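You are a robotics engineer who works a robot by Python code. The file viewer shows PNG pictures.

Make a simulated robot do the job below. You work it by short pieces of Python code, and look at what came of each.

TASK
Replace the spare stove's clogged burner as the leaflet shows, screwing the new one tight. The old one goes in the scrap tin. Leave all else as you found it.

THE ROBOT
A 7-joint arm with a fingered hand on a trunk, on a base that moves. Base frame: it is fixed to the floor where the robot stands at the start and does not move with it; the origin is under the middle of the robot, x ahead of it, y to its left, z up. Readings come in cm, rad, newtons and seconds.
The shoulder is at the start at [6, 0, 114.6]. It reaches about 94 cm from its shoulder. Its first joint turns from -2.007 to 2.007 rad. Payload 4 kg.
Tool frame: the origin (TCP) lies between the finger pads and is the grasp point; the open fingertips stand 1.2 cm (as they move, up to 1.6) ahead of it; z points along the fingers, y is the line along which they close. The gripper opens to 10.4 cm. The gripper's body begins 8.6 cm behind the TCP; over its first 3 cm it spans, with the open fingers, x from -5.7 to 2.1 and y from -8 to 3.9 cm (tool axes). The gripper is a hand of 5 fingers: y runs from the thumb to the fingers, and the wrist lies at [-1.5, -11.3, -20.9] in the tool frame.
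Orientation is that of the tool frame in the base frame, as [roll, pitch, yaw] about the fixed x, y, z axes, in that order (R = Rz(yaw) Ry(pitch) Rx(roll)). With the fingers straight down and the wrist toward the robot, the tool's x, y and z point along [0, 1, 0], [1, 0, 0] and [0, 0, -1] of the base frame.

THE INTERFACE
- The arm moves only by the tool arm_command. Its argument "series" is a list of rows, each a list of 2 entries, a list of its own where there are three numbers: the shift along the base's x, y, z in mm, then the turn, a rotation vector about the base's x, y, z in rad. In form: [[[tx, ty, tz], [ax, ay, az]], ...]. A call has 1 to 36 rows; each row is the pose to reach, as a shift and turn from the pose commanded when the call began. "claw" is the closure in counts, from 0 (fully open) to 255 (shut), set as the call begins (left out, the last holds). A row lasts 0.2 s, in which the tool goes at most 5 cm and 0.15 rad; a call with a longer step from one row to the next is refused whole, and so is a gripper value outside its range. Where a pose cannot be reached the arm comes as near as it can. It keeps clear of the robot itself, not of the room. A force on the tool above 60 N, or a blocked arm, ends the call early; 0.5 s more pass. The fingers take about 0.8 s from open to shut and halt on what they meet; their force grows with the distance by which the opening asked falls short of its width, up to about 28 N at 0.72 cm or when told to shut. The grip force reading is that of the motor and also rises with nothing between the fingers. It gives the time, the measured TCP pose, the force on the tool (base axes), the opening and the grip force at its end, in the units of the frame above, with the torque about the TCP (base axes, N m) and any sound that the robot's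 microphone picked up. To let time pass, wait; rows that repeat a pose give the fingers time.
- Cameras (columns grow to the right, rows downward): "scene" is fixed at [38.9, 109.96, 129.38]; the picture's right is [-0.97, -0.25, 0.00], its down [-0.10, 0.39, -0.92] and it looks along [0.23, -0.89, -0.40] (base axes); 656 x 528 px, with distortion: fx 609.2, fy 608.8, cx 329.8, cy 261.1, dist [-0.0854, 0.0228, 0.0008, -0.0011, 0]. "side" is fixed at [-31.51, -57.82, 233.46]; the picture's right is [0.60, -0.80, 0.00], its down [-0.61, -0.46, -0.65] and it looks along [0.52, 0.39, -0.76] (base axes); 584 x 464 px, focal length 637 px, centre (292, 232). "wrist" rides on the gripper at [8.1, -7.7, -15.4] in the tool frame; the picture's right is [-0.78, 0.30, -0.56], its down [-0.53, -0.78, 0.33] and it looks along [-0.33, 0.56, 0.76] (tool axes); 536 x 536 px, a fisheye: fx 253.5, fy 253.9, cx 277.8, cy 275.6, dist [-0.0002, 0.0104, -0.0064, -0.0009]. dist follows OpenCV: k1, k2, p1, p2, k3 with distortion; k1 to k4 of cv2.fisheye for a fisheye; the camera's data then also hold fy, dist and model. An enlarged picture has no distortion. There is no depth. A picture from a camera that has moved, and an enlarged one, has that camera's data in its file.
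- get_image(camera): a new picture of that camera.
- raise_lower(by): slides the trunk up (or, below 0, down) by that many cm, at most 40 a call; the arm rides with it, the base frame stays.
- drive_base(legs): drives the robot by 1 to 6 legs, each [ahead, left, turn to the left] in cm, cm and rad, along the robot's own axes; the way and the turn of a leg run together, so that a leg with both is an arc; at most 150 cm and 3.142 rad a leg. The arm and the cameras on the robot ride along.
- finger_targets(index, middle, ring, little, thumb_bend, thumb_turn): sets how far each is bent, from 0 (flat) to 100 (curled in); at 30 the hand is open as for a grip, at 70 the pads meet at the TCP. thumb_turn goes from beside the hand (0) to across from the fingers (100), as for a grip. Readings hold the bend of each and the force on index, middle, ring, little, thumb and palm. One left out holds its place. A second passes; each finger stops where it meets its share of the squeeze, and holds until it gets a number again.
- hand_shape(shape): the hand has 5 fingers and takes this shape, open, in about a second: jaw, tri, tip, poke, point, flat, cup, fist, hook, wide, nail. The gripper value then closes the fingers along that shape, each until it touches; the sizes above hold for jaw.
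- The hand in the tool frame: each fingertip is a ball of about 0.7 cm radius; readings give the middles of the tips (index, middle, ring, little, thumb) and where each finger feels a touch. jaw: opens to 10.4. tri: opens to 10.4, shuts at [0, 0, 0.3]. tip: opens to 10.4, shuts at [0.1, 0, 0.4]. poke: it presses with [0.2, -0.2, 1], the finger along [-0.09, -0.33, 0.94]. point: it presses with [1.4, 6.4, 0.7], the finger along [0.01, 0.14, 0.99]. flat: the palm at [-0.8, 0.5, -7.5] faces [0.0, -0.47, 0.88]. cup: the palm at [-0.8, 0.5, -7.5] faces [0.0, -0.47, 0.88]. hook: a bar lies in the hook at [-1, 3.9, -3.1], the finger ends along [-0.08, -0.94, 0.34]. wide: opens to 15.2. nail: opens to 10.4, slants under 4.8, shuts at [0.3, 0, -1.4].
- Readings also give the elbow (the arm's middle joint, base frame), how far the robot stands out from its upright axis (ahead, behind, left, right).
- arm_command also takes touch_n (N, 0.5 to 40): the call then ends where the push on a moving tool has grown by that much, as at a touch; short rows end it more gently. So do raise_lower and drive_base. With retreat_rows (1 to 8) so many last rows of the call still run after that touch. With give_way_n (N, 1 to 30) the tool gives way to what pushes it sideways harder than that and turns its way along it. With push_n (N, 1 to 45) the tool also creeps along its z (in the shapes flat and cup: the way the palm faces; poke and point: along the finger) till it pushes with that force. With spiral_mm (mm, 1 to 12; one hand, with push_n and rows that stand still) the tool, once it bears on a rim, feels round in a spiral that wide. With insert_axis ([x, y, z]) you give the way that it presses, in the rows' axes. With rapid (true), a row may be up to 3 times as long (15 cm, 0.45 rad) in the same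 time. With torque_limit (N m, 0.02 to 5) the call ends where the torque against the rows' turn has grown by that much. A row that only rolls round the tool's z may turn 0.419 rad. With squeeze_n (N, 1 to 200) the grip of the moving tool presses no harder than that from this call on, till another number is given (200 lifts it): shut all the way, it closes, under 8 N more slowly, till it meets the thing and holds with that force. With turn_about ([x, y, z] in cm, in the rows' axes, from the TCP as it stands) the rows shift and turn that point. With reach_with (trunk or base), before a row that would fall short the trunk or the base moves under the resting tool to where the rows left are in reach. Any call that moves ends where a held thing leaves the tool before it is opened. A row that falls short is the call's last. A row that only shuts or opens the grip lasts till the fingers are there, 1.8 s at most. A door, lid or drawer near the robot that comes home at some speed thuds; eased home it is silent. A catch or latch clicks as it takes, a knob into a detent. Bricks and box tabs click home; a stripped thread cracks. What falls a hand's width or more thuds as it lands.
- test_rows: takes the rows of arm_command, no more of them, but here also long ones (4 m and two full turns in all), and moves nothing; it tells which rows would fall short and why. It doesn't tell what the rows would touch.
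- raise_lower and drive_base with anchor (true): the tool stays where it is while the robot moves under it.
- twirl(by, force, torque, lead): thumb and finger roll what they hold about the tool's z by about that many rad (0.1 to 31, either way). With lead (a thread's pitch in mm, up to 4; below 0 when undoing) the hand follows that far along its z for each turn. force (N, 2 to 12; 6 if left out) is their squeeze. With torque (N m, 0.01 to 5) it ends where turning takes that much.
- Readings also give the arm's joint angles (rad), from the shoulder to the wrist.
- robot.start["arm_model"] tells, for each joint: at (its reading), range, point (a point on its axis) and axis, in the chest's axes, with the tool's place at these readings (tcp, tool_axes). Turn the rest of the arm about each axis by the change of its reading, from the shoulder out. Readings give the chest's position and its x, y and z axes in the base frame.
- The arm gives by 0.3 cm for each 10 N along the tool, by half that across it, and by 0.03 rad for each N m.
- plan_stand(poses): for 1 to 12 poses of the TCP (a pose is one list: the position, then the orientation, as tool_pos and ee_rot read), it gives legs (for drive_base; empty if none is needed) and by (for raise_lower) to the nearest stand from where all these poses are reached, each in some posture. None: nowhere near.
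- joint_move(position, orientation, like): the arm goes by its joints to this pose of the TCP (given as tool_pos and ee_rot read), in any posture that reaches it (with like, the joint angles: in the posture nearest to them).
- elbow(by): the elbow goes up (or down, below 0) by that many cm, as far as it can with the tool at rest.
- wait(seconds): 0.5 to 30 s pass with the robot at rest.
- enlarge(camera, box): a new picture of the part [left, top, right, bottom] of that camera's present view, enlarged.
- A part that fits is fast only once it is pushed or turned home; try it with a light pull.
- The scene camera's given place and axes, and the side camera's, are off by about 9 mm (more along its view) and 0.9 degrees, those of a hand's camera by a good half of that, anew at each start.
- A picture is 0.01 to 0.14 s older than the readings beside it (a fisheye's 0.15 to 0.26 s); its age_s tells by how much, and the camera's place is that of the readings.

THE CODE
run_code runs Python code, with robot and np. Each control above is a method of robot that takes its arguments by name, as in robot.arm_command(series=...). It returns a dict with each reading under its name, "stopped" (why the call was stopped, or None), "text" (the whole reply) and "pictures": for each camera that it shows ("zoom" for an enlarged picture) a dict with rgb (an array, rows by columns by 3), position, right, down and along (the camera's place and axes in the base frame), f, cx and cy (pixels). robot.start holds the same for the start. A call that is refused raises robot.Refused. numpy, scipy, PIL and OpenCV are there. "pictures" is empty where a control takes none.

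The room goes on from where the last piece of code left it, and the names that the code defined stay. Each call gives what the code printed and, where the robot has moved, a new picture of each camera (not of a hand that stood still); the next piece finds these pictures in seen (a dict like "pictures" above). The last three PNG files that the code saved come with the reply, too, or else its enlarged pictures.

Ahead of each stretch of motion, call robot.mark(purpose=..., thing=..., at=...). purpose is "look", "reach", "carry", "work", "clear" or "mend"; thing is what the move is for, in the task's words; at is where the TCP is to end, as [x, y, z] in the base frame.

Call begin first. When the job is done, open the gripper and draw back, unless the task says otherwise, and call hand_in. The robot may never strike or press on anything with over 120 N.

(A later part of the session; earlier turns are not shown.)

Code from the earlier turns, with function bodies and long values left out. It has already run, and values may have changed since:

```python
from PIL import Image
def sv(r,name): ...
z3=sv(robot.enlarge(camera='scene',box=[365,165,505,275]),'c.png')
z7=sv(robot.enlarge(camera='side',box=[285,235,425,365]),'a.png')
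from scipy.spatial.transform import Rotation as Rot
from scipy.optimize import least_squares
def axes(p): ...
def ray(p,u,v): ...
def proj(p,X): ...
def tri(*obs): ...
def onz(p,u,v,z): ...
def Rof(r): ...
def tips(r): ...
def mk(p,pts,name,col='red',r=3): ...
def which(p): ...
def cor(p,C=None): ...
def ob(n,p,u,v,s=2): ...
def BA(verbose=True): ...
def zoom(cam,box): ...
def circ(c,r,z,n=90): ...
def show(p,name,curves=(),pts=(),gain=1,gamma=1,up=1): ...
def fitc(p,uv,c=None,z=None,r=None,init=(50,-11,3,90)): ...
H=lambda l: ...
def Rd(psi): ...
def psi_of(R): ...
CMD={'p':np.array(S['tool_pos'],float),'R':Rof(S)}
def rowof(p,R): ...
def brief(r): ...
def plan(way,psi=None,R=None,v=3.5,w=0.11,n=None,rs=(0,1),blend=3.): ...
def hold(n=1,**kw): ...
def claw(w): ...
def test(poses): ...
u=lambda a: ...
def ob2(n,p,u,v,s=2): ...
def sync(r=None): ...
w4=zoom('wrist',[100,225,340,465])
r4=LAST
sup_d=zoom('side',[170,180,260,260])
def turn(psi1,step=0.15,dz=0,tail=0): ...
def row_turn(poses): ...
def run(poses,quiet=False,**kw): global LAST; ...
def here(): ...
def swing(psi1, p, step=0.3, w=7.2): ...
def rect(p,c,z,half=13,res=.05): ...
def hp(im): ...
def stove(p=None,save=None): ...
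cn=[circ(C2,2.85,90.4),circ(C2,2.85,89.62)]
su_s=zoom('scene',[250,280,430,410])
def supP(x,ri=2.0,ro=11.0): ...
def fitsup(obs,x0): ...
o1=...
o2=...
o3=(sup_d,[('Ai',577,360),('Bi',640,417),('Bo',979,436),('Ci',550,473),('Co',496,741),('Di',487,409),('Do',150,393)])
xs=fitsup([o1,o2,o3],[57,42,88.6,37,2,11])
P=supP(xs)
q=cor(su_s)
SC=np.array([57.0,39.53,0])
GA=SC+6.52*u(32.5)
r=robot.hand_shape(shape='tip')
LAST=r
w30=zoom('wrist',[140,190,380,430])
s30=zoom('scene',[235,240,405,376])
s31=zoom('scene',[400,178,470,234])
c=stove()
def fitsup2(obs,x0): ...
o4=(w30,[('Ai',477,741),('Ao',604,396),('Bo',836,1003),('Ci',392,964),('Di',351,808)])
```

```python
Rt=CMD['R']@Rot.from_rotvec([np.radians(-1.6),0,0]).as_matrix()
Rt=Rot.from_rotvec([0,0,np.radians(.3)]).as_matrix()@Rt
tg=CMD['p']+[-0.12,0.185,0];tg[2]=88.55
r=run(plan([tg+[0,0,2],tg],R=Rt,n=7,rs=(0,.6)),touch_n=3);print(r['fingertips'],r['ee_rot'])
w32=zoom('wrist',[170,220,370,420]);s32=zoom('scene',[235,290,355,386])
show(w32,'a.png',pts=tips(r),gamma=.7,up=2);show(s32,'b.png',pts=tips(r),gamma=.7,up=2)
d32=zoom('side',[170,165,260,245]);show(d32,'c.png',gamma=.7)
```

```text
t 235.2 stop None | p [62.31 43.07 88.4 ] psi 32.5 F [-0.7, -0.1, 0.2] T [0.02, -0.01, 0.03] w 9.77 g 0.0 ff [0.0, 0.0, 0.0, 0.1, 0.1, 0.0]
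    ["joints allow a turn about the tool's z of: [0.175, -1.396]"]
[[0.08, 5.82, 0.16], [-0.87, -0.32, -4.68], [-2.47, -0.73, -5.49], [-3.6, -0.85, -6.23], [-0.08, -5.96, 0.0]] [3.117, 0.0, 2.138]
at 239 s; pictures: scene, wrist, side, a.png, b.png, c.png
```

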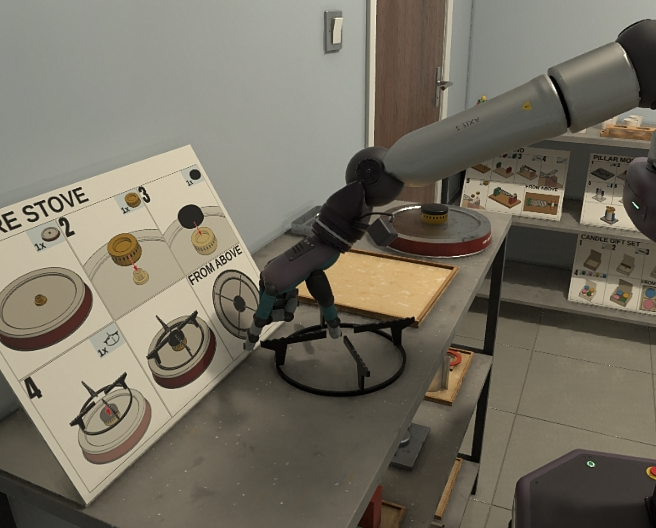

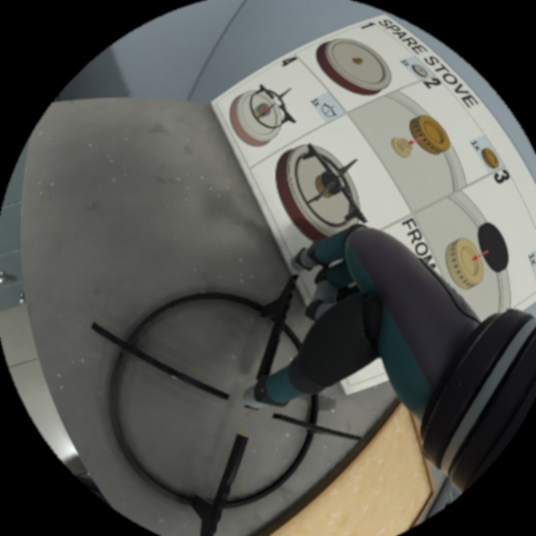

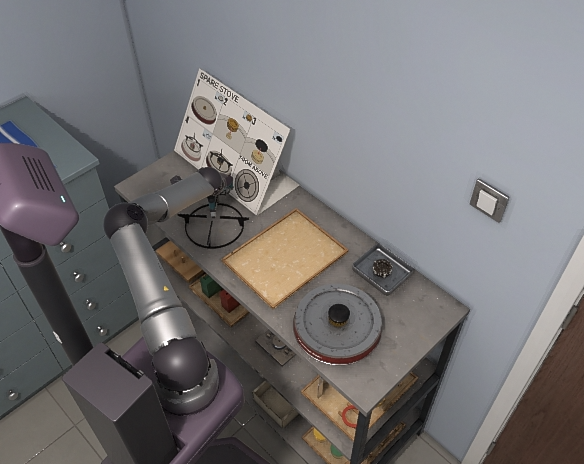

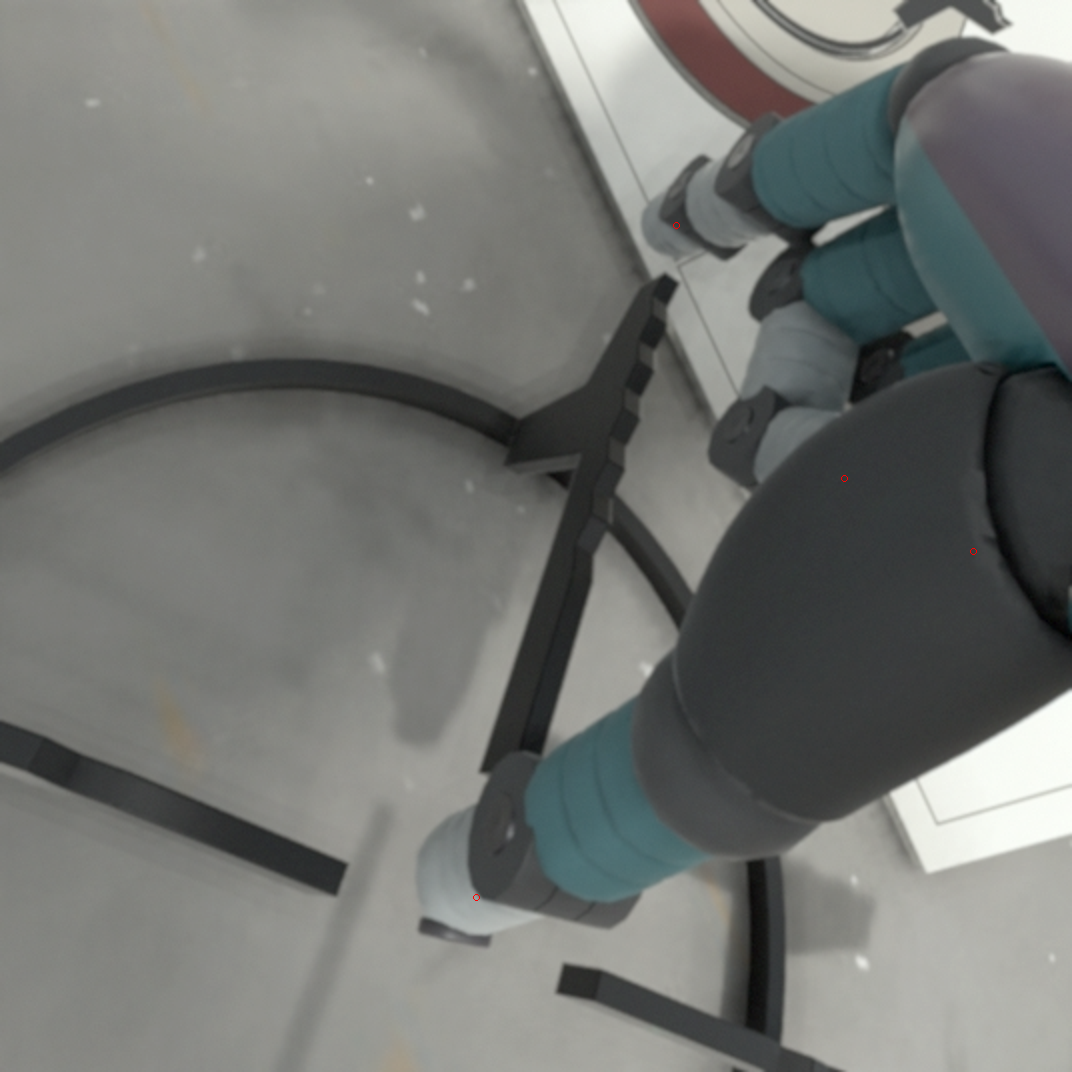

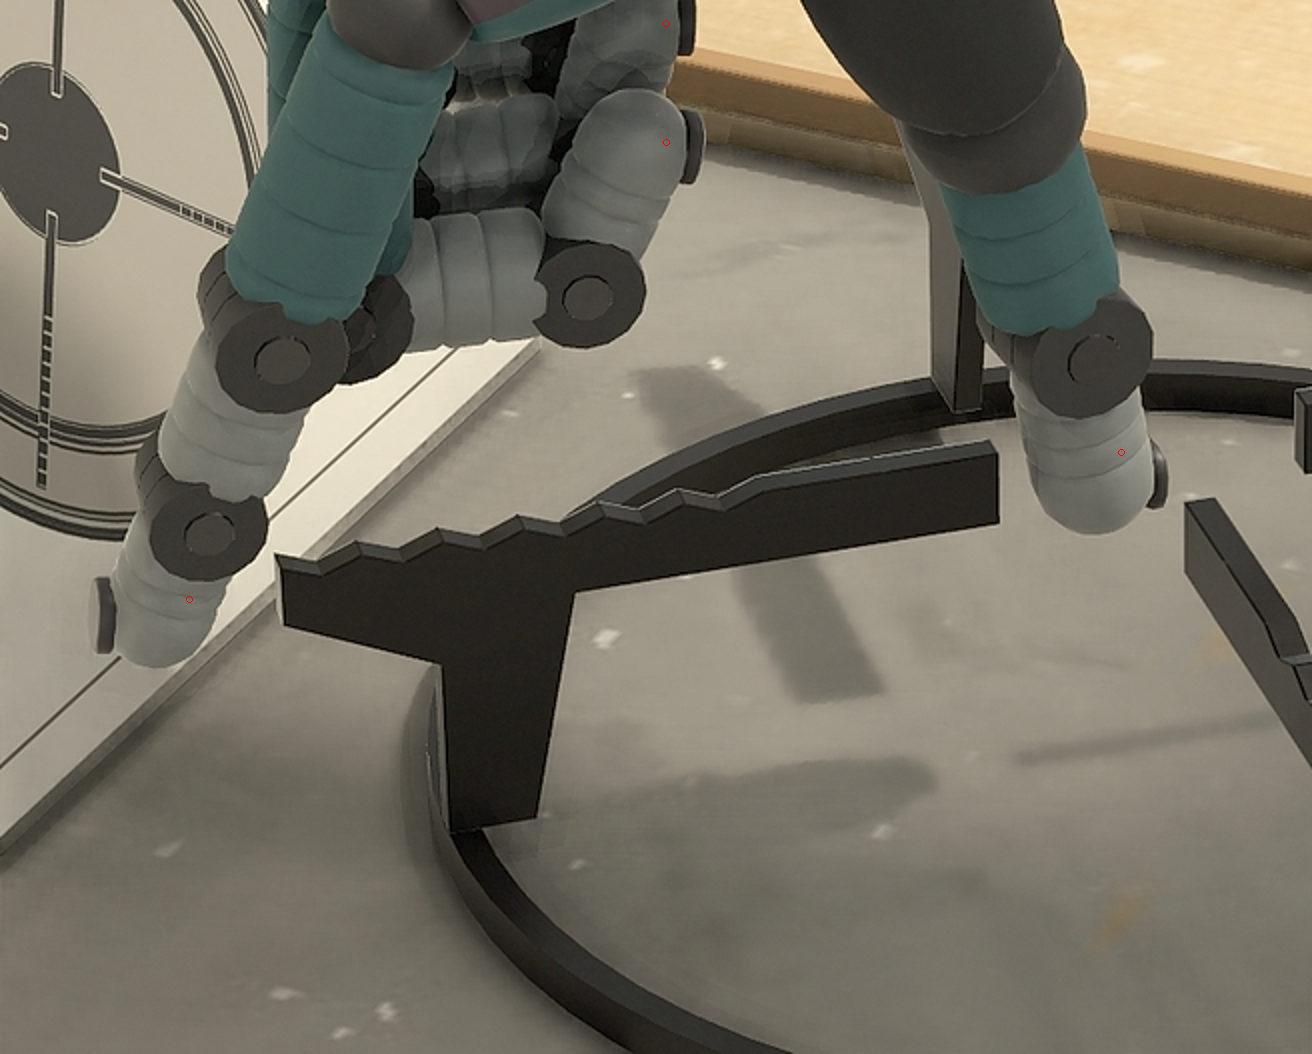

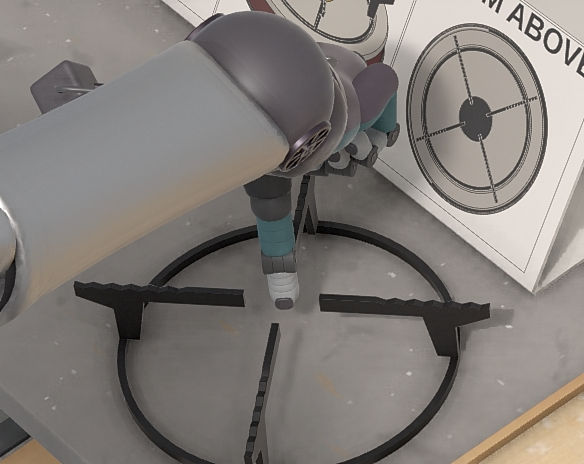

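```python
r=hold(1,claw=255,squeeze_n=16);print(r['fingertips'])
s33=zoom('scene',[235,290,355,386]);show(s33,'a.png',gamma=.7,up=2)
ok=r['finger forces'][0]>6 and r['finger forces'][4]>6 and r['gripper_width']>7
if ok:
    robot.mark(purpose='carry',thing='pan support',at=[54.9,-7.5,91.8])
    GT=CMD['p'].copy()
    r=run(plan([GT+[0,0,2.0]],n=5));print(r['fingertips'])
    s34=zoom('scene',[235,265,425,410]);show(s34,'b.png',pts=np.array(list(P.values()))+[0,0,2],gamma=.7,up=2)
w34=zoom('wrist',[170,220,370,420]);show(w34,'c.png',gamma=.7)
```

```text
t 242.0 stop None | p [62.3  43.07 88.41] psi 32.5 F [-0.3, 0.1, 0.1] T [-0.02, 0.07, 0.03] w 8.51 g 15.8 ff [16.3, 0.0, 0.1, 0.0, 16.2, 0.0]
    ['mean force: [-0.04, -0.2, -0.21]', 'touch: [[0.06, 4.48, -0.01], -, -, -, [-0.02, -4.41, 0.17]]', "joints allow a turn about the tool's z of: [0.175, -1.396]"]
[[0.09, 4.93, 0.42], [-0.87, -0.3, -5.4], [-2.54, -0.73, -6.11], [-3.61, -0.68, -6.69], [0.01, -5.02, 0.36]]
t 243.4 stop None | p [62.4  43.15 90.63] psi 32.4 F [1.0, 0.1, -2.6] T [0.08, -0.1, 0.04] w 8.51 g 16.1 ff [16.3, 0.0, 0.0, 0.1, 16.3, 0.0]
    ['touch: [[-0.03, 4.61, 0.16], -, -, -, [-0.01, -4.38, 0.03]]', "joints allow a turn about the tool's z of: [0.175, -1.396]"]
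[[0.05, 5.0, 0.41], [-0.91, -0.25, -5.93], [-2.43, -0.48, -6.54], [-3.75, -0.54, -7.11], [0.03, -4.9, 0.31]]
at 243 s; pictures: scene, wrist, side, a.png, b.png, c.png
```

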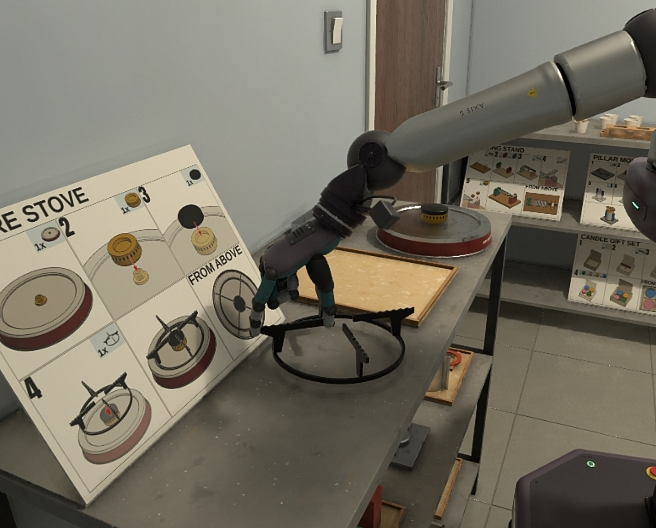

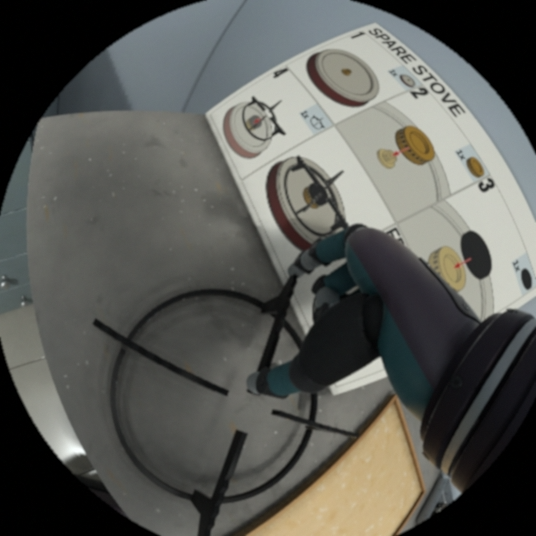

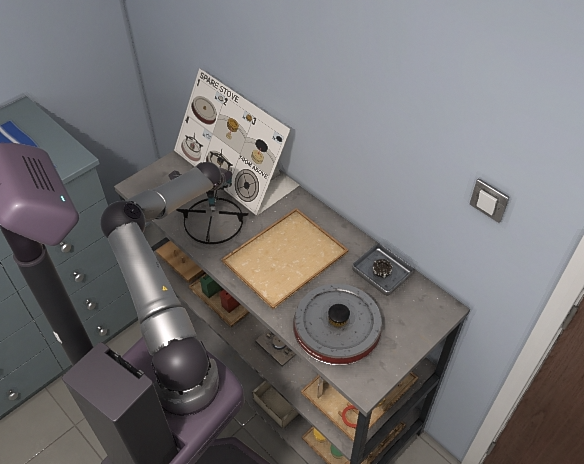

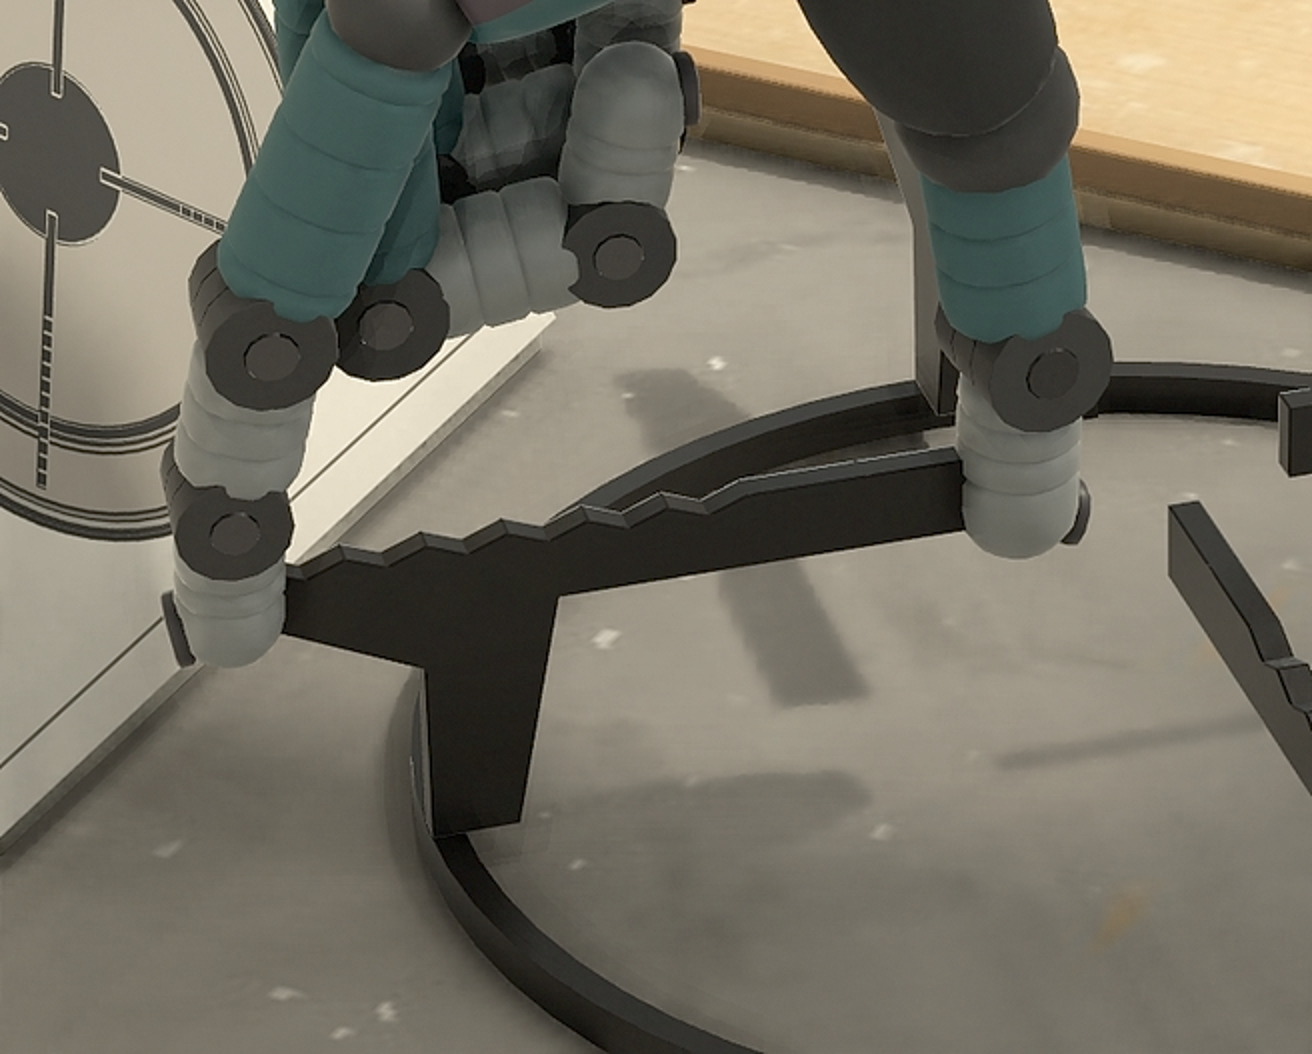

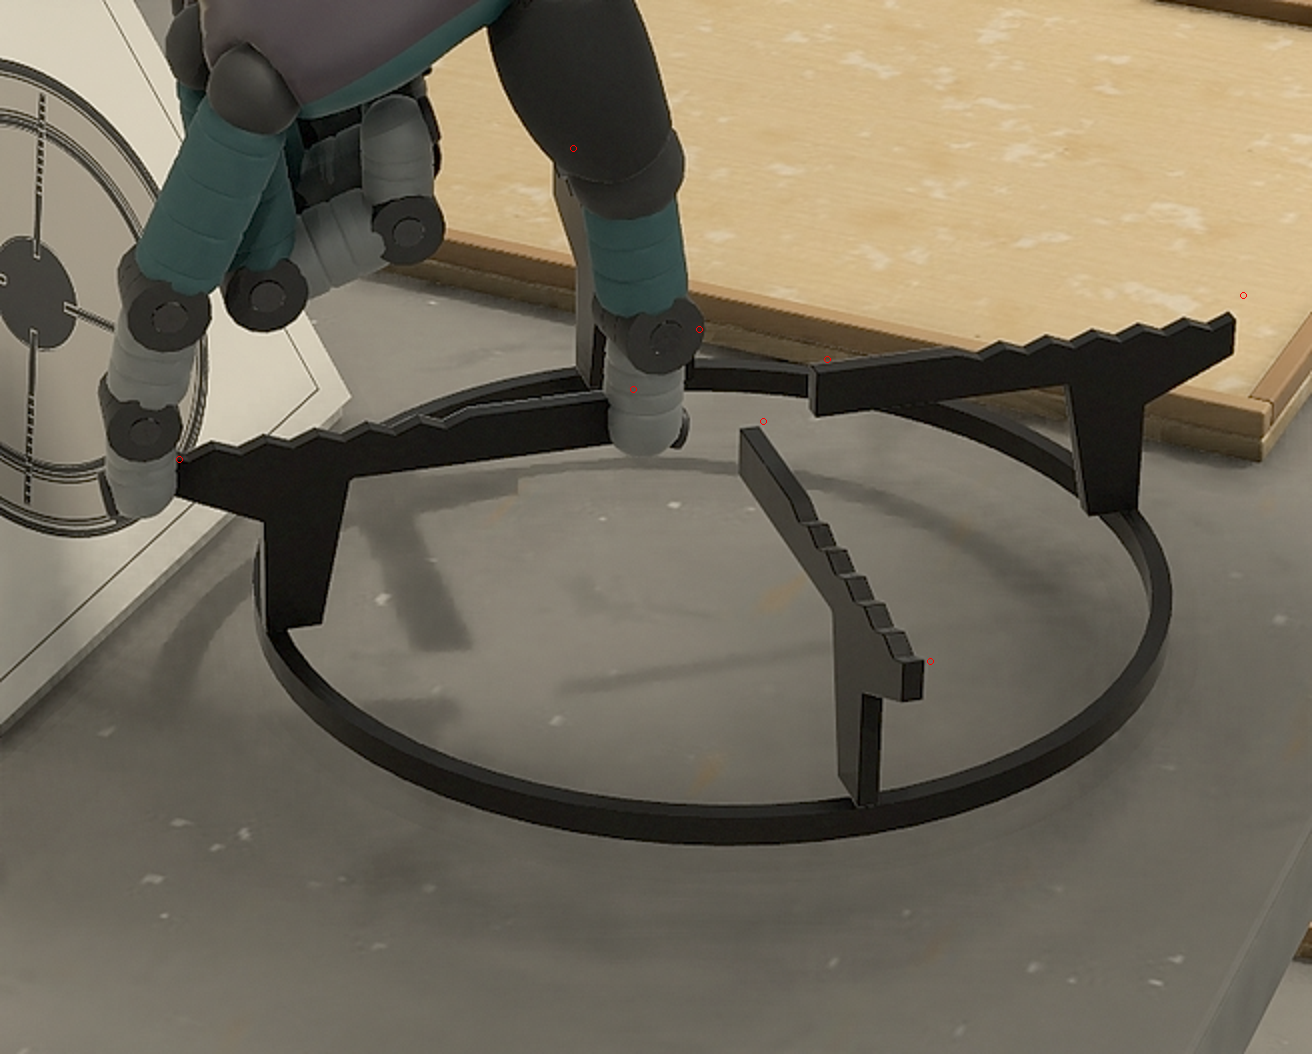

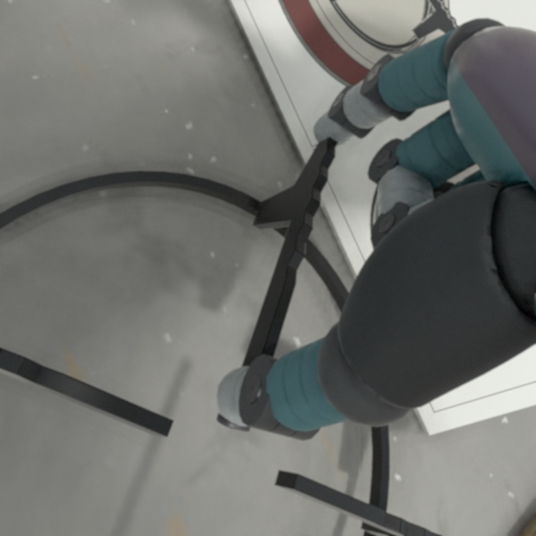

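```python
Rz=Rot.from_rotvec([0,0,np.radians(4.5)]).as_matrix()
off=Rz@np.array([GT[0]-57.22,GT[1]-39.69,0]);TS=np.r_[c,0]+off;print(TS)
R1=Rz@CMD['R']@Rot.from_rotvec([np.radians(.8),0,0]).as_matrix()
r=run(plan([[GT[0]-.5,GT[1]-2,97.8],TS+[0,0,97.8],TS+[0,0,93.3]],R=R1,v=3.2,blend=3.5));print(r['fingertips'])
s35=zoom('scene',[365,160,505,272]);d35=zoom('side',[290,265,390,361]);w35=zoom('wrist',[90,250,370,530])
Q=supP([c[0],c[1],93.35,37],2.03,11.0)
cr=[circ(c,9.15,89.2,140),circ(c,9.45,87.8,140)]
show(s35,'a.png',cr,pts=list(Q.values()),gamma=.7,up=2);show(d35,'b.png',cr,pts=list(Q.values()),gamma=.7,up=2);show(w35,'c.png',cr,pts=list(Q.values()),gamma=.7,up=2)
```

```text
[54.57 -7.49  0.  ]
t 249.4 stop None | p [54.63 -7.85 93.19] psi 37.0 F [-0.9, -0.6, -3.0] T [0.12, -0.13, 0.0] w 8.52 g 15.5 ff [16.1, 0.0, 0.1, 0.0, 16.2, 0.1]
    ['touch: [[0.02, 4.73, -0.12], -, -, -, [-0.05, -4.28, 0.11]]', "joints allow a turn about the tool's z of: [1.222, -5.061]"]
[[0.0, 5.16, 0.43], [-0.91, -0.25, -5.93], [-2.48, -0.43, -6.42], [-3.75, -0.54, -7.11], [-0.03, -4.69, 0.28]]
at 249 s; pictures: scene, wrist, side, a.png, b.png, c.png
```

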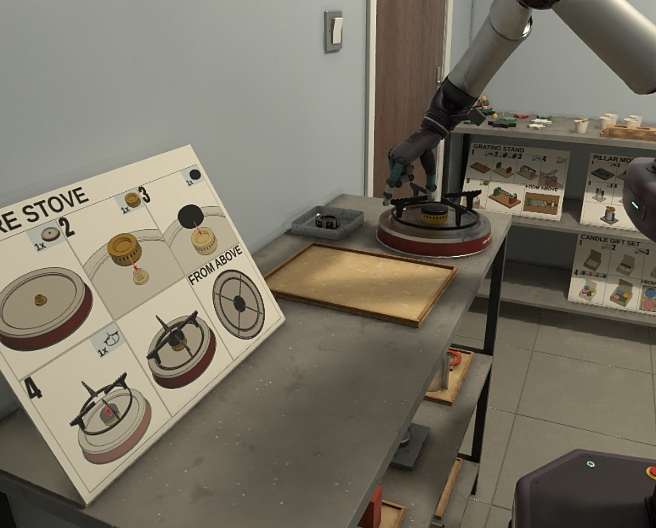

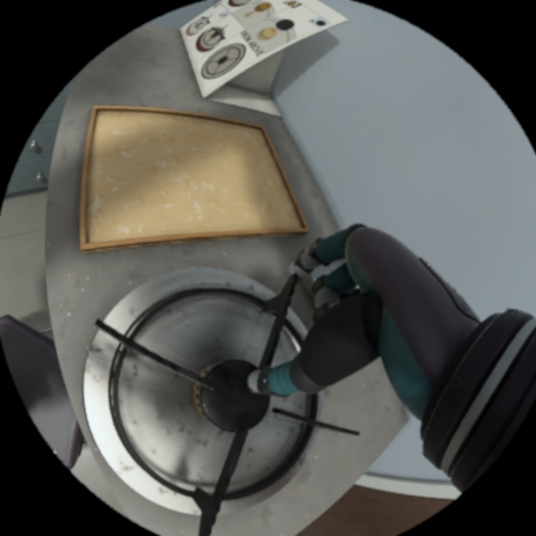

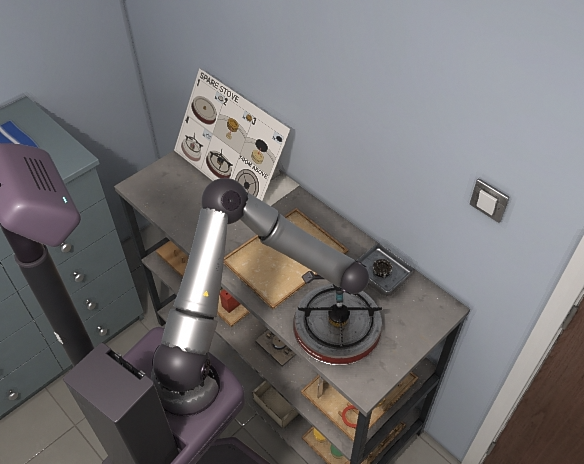

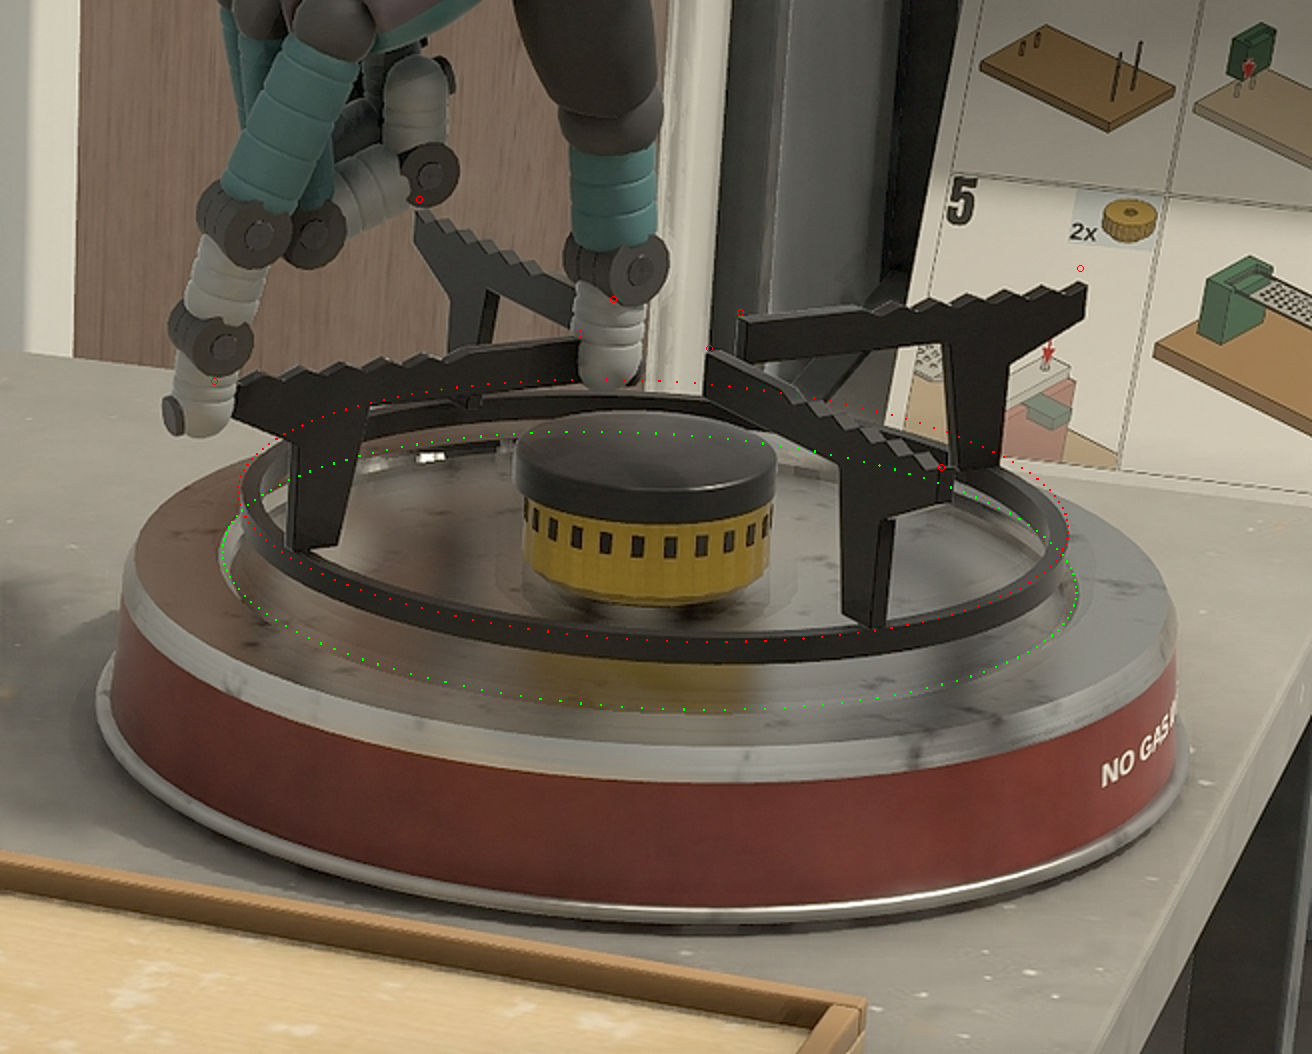

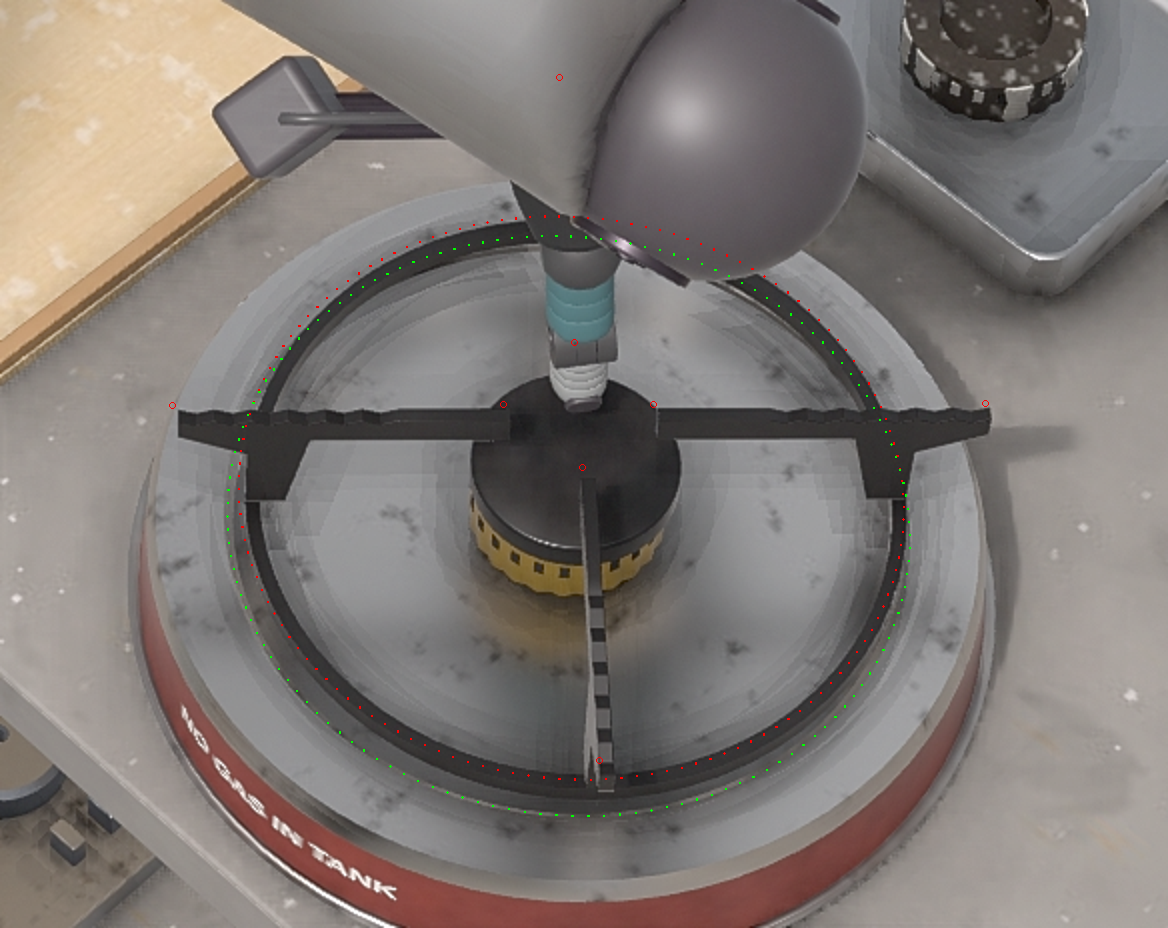

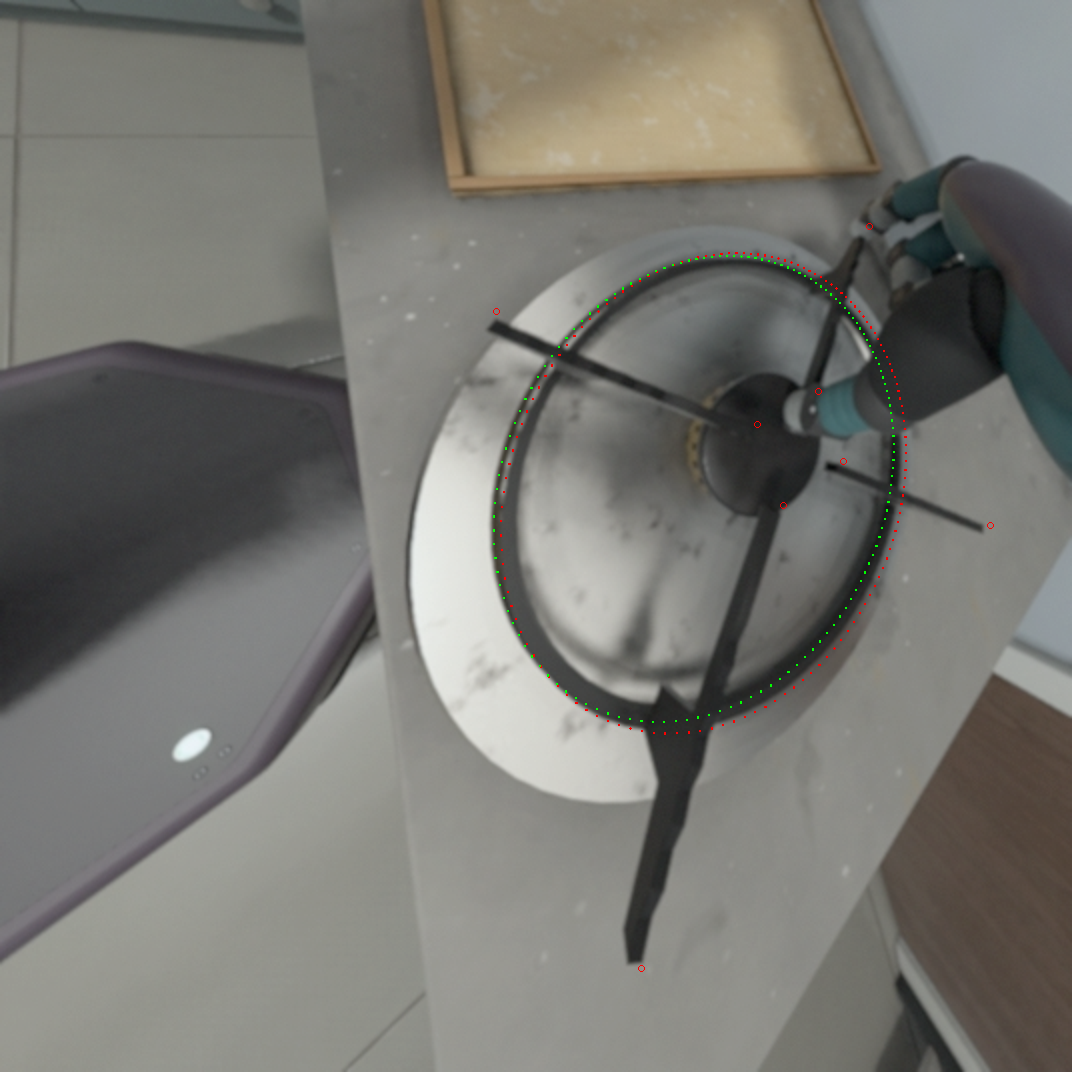

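```python
p0=CMD['p']+[-0.05,0.13,0];R0=CMD['R'].copy()
r=run([(p0-[0,0,z],R0) for z in (.2,.45,.7,.9,1.1,1.25,1.4,1.55,1.7,1.85)],touch_n=4.5);print(r['fingertips'])
s36=zoom('scene',[365,160,505,272]);d36=zoom('side',[290,265,390,361])
Q=supP([c[0],c[1],91.89,37],2.03,11.0)
cr=[circ(c,9.15,87.75,140)]
show(s36,'a.png',cr,pts=list(Q.values()),gamma=.7,up=2);show(d36,'b.png',cr,pts=list(Q.values()),gamma=.7,up=2)
```

```text
t 251.9 stop stopped in row 10: the force on the tool changed by as much as was asked; the commanded pose now lies on the row's line, as far along as the tool got | p [54.49 -7.59 91.92] psi 37.3 F [0.7, 0.1, -0.8] T [0.0, 0.02, 0.03] w 8.51 g 16.3 ff [16.4, 0.0, 0.0, 0.1, 16.3, 0.0]
    ['touch: [[0.1, 4.7, -0.17], -, -, -, [-0.03, -4.4, 0.06]]', "joints allow a turn about the tool's z of: [1.222, -5.061]", "stopped in row 10: the force on the tool changed by as much as was asked; the commanded pose now lies on the row's line, as far along as the tool got"]
[[0.0, 5.16, 0.43], [-0.91, -0.25, -5.93], [-2.48, -0.43, -6.42], [-3.75, -0.54, -7.11], [-0.03, -4.69, 0.28]]
at 252 s; pictures: scene, wrist, side, a.png, b.png
```

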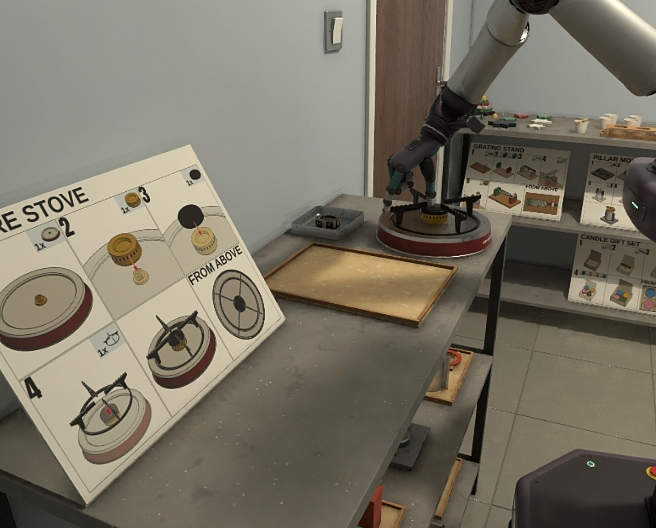

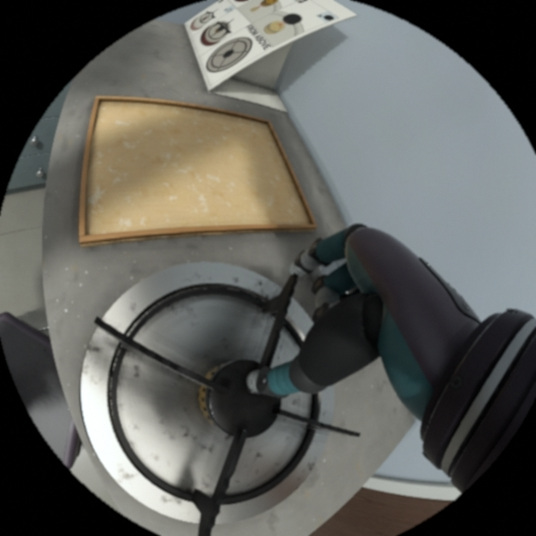

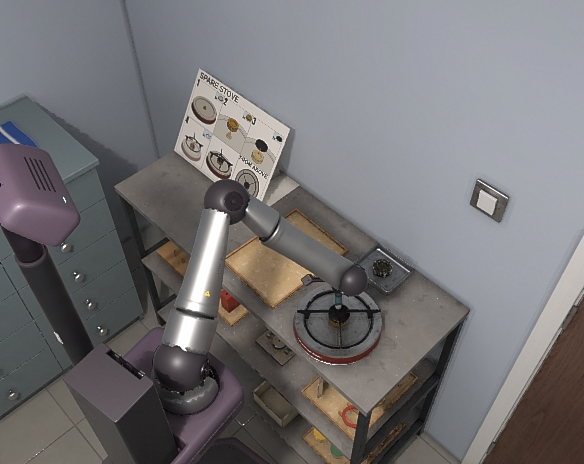

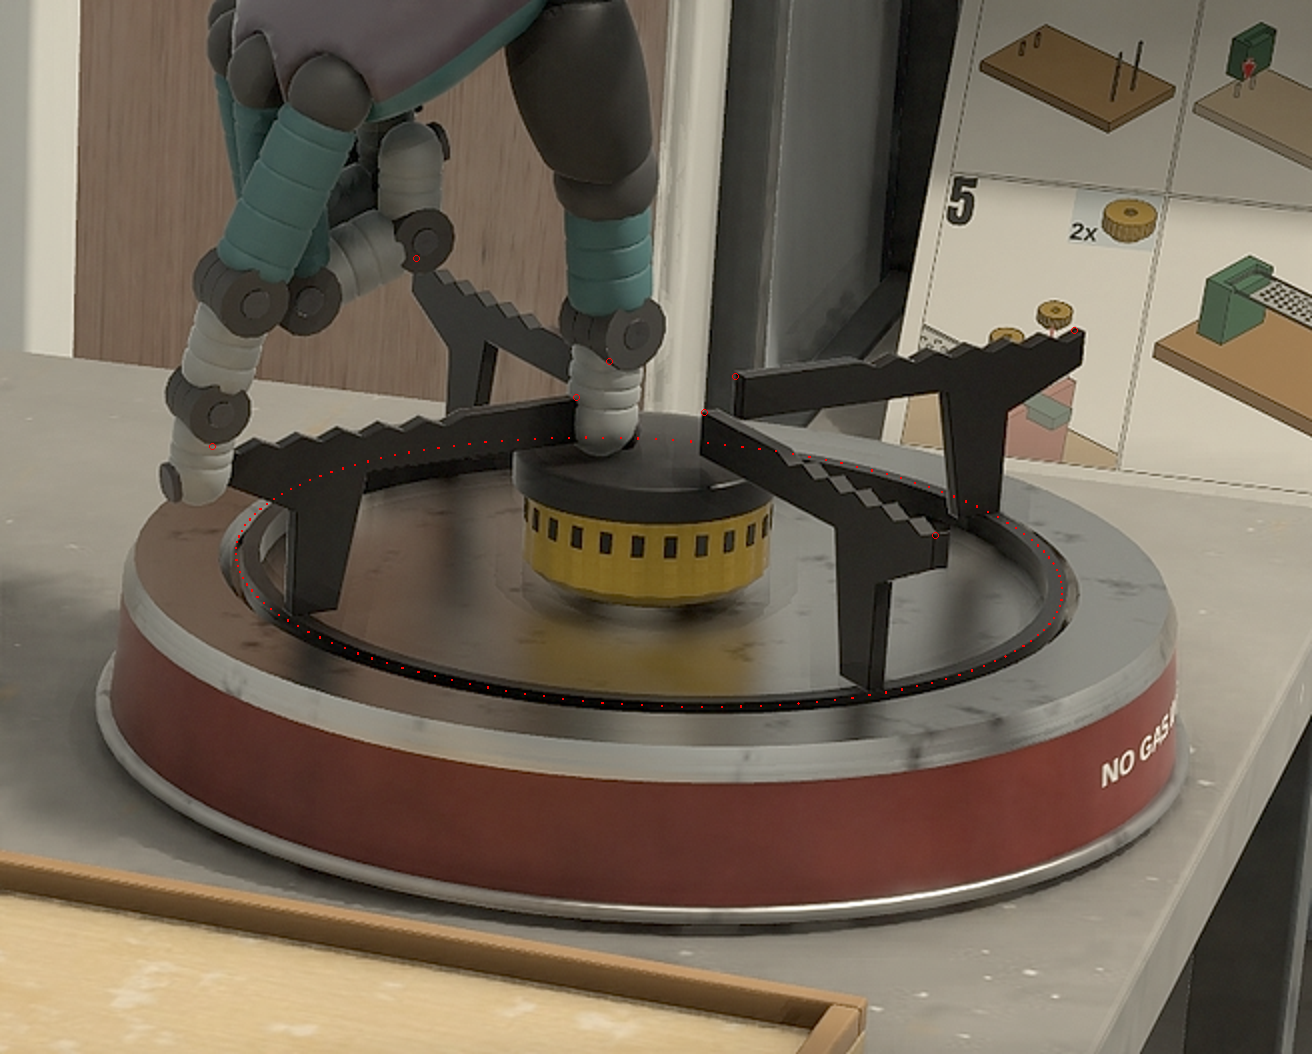

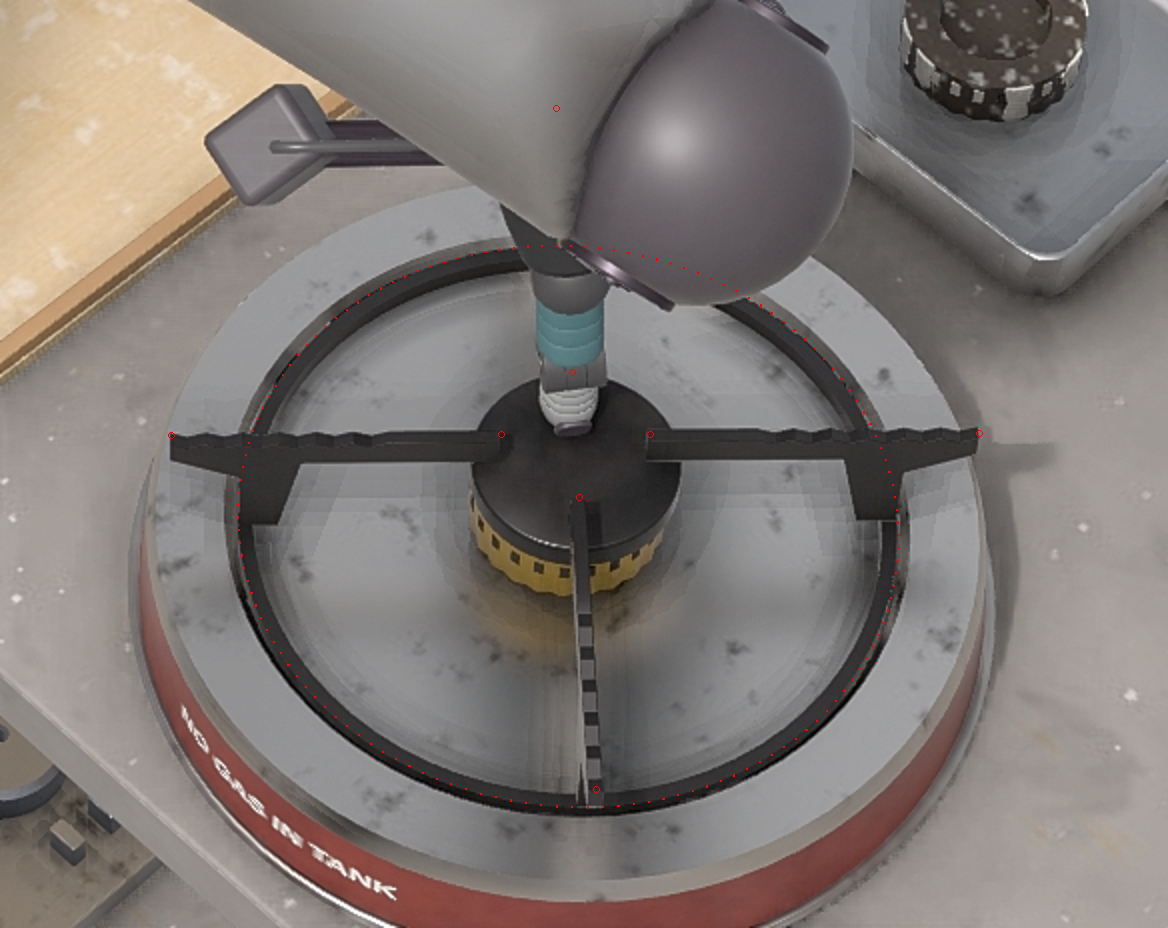

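```python
robot.mark(purpose='clear',thing='pan support',at=[38,-20,106])
r=hold(1,claw=0);print(r['fingertips'])
p0=CMD['p'].copy()
r=run(plan([p0+[0,0,9],[38,-20,106]],psi=20,rs=(.35,1),blend=4))
f1=zoom('scene',[365,165,505,275]);f2=zoom('side',[285,235,425,365])
Image.fromarray(np.hstack([z3['rgb'],f1['rgb']])).save('a.png');Image.fromarray(np.hstack([z7['rgb'],f2['rgb']])).save('b.png')
f3=zoom('scene',[400,182,470,238]);show(f3,'c.png',gamma=.6,up=2);c=stove()
```

```text
t 254.0 stop None | p [54.49 -7.58 91.96] psi 37.3 F [0.3, 0.2, 0.5] T [0.0, 0.01, 0.03] w 10.22 g 0.1 ff [0.0, 0.1, 0.0, 0.0, 0.1, 0.0]
    ['mean force: [0.02, 0.15, -0.26]', "joints allow a turn about the tool's z of: [1.222, -5.061]"]
[[0.01, 5.68, 0.26], [-0.87, -0.39, -4.71], [-2.53, -0.68, -5.63], [-3.66, -0.82, -6.2], [0.01, -5.96, 0.17]]
t 257.0 stop None | p [ 38.08 -20.02 105.89] psi 19.9 F [-0.8, 0.7, -0.1] T [-0.01, 0.0, 0.01] w 10.22 g 0.0 ff [0.0, 0.1, 0.1, 0.0, 0.0, 0.1]
    ["joints allow a turn about the tool's z of: [1.571, -4.887]"]
stove shift [-0.07 -0.05] turn deg 0.3 centre [ 49.7 -11.4]
at 257 s; pictures: scene, wrist, side, a.png, b.png, c.png
```

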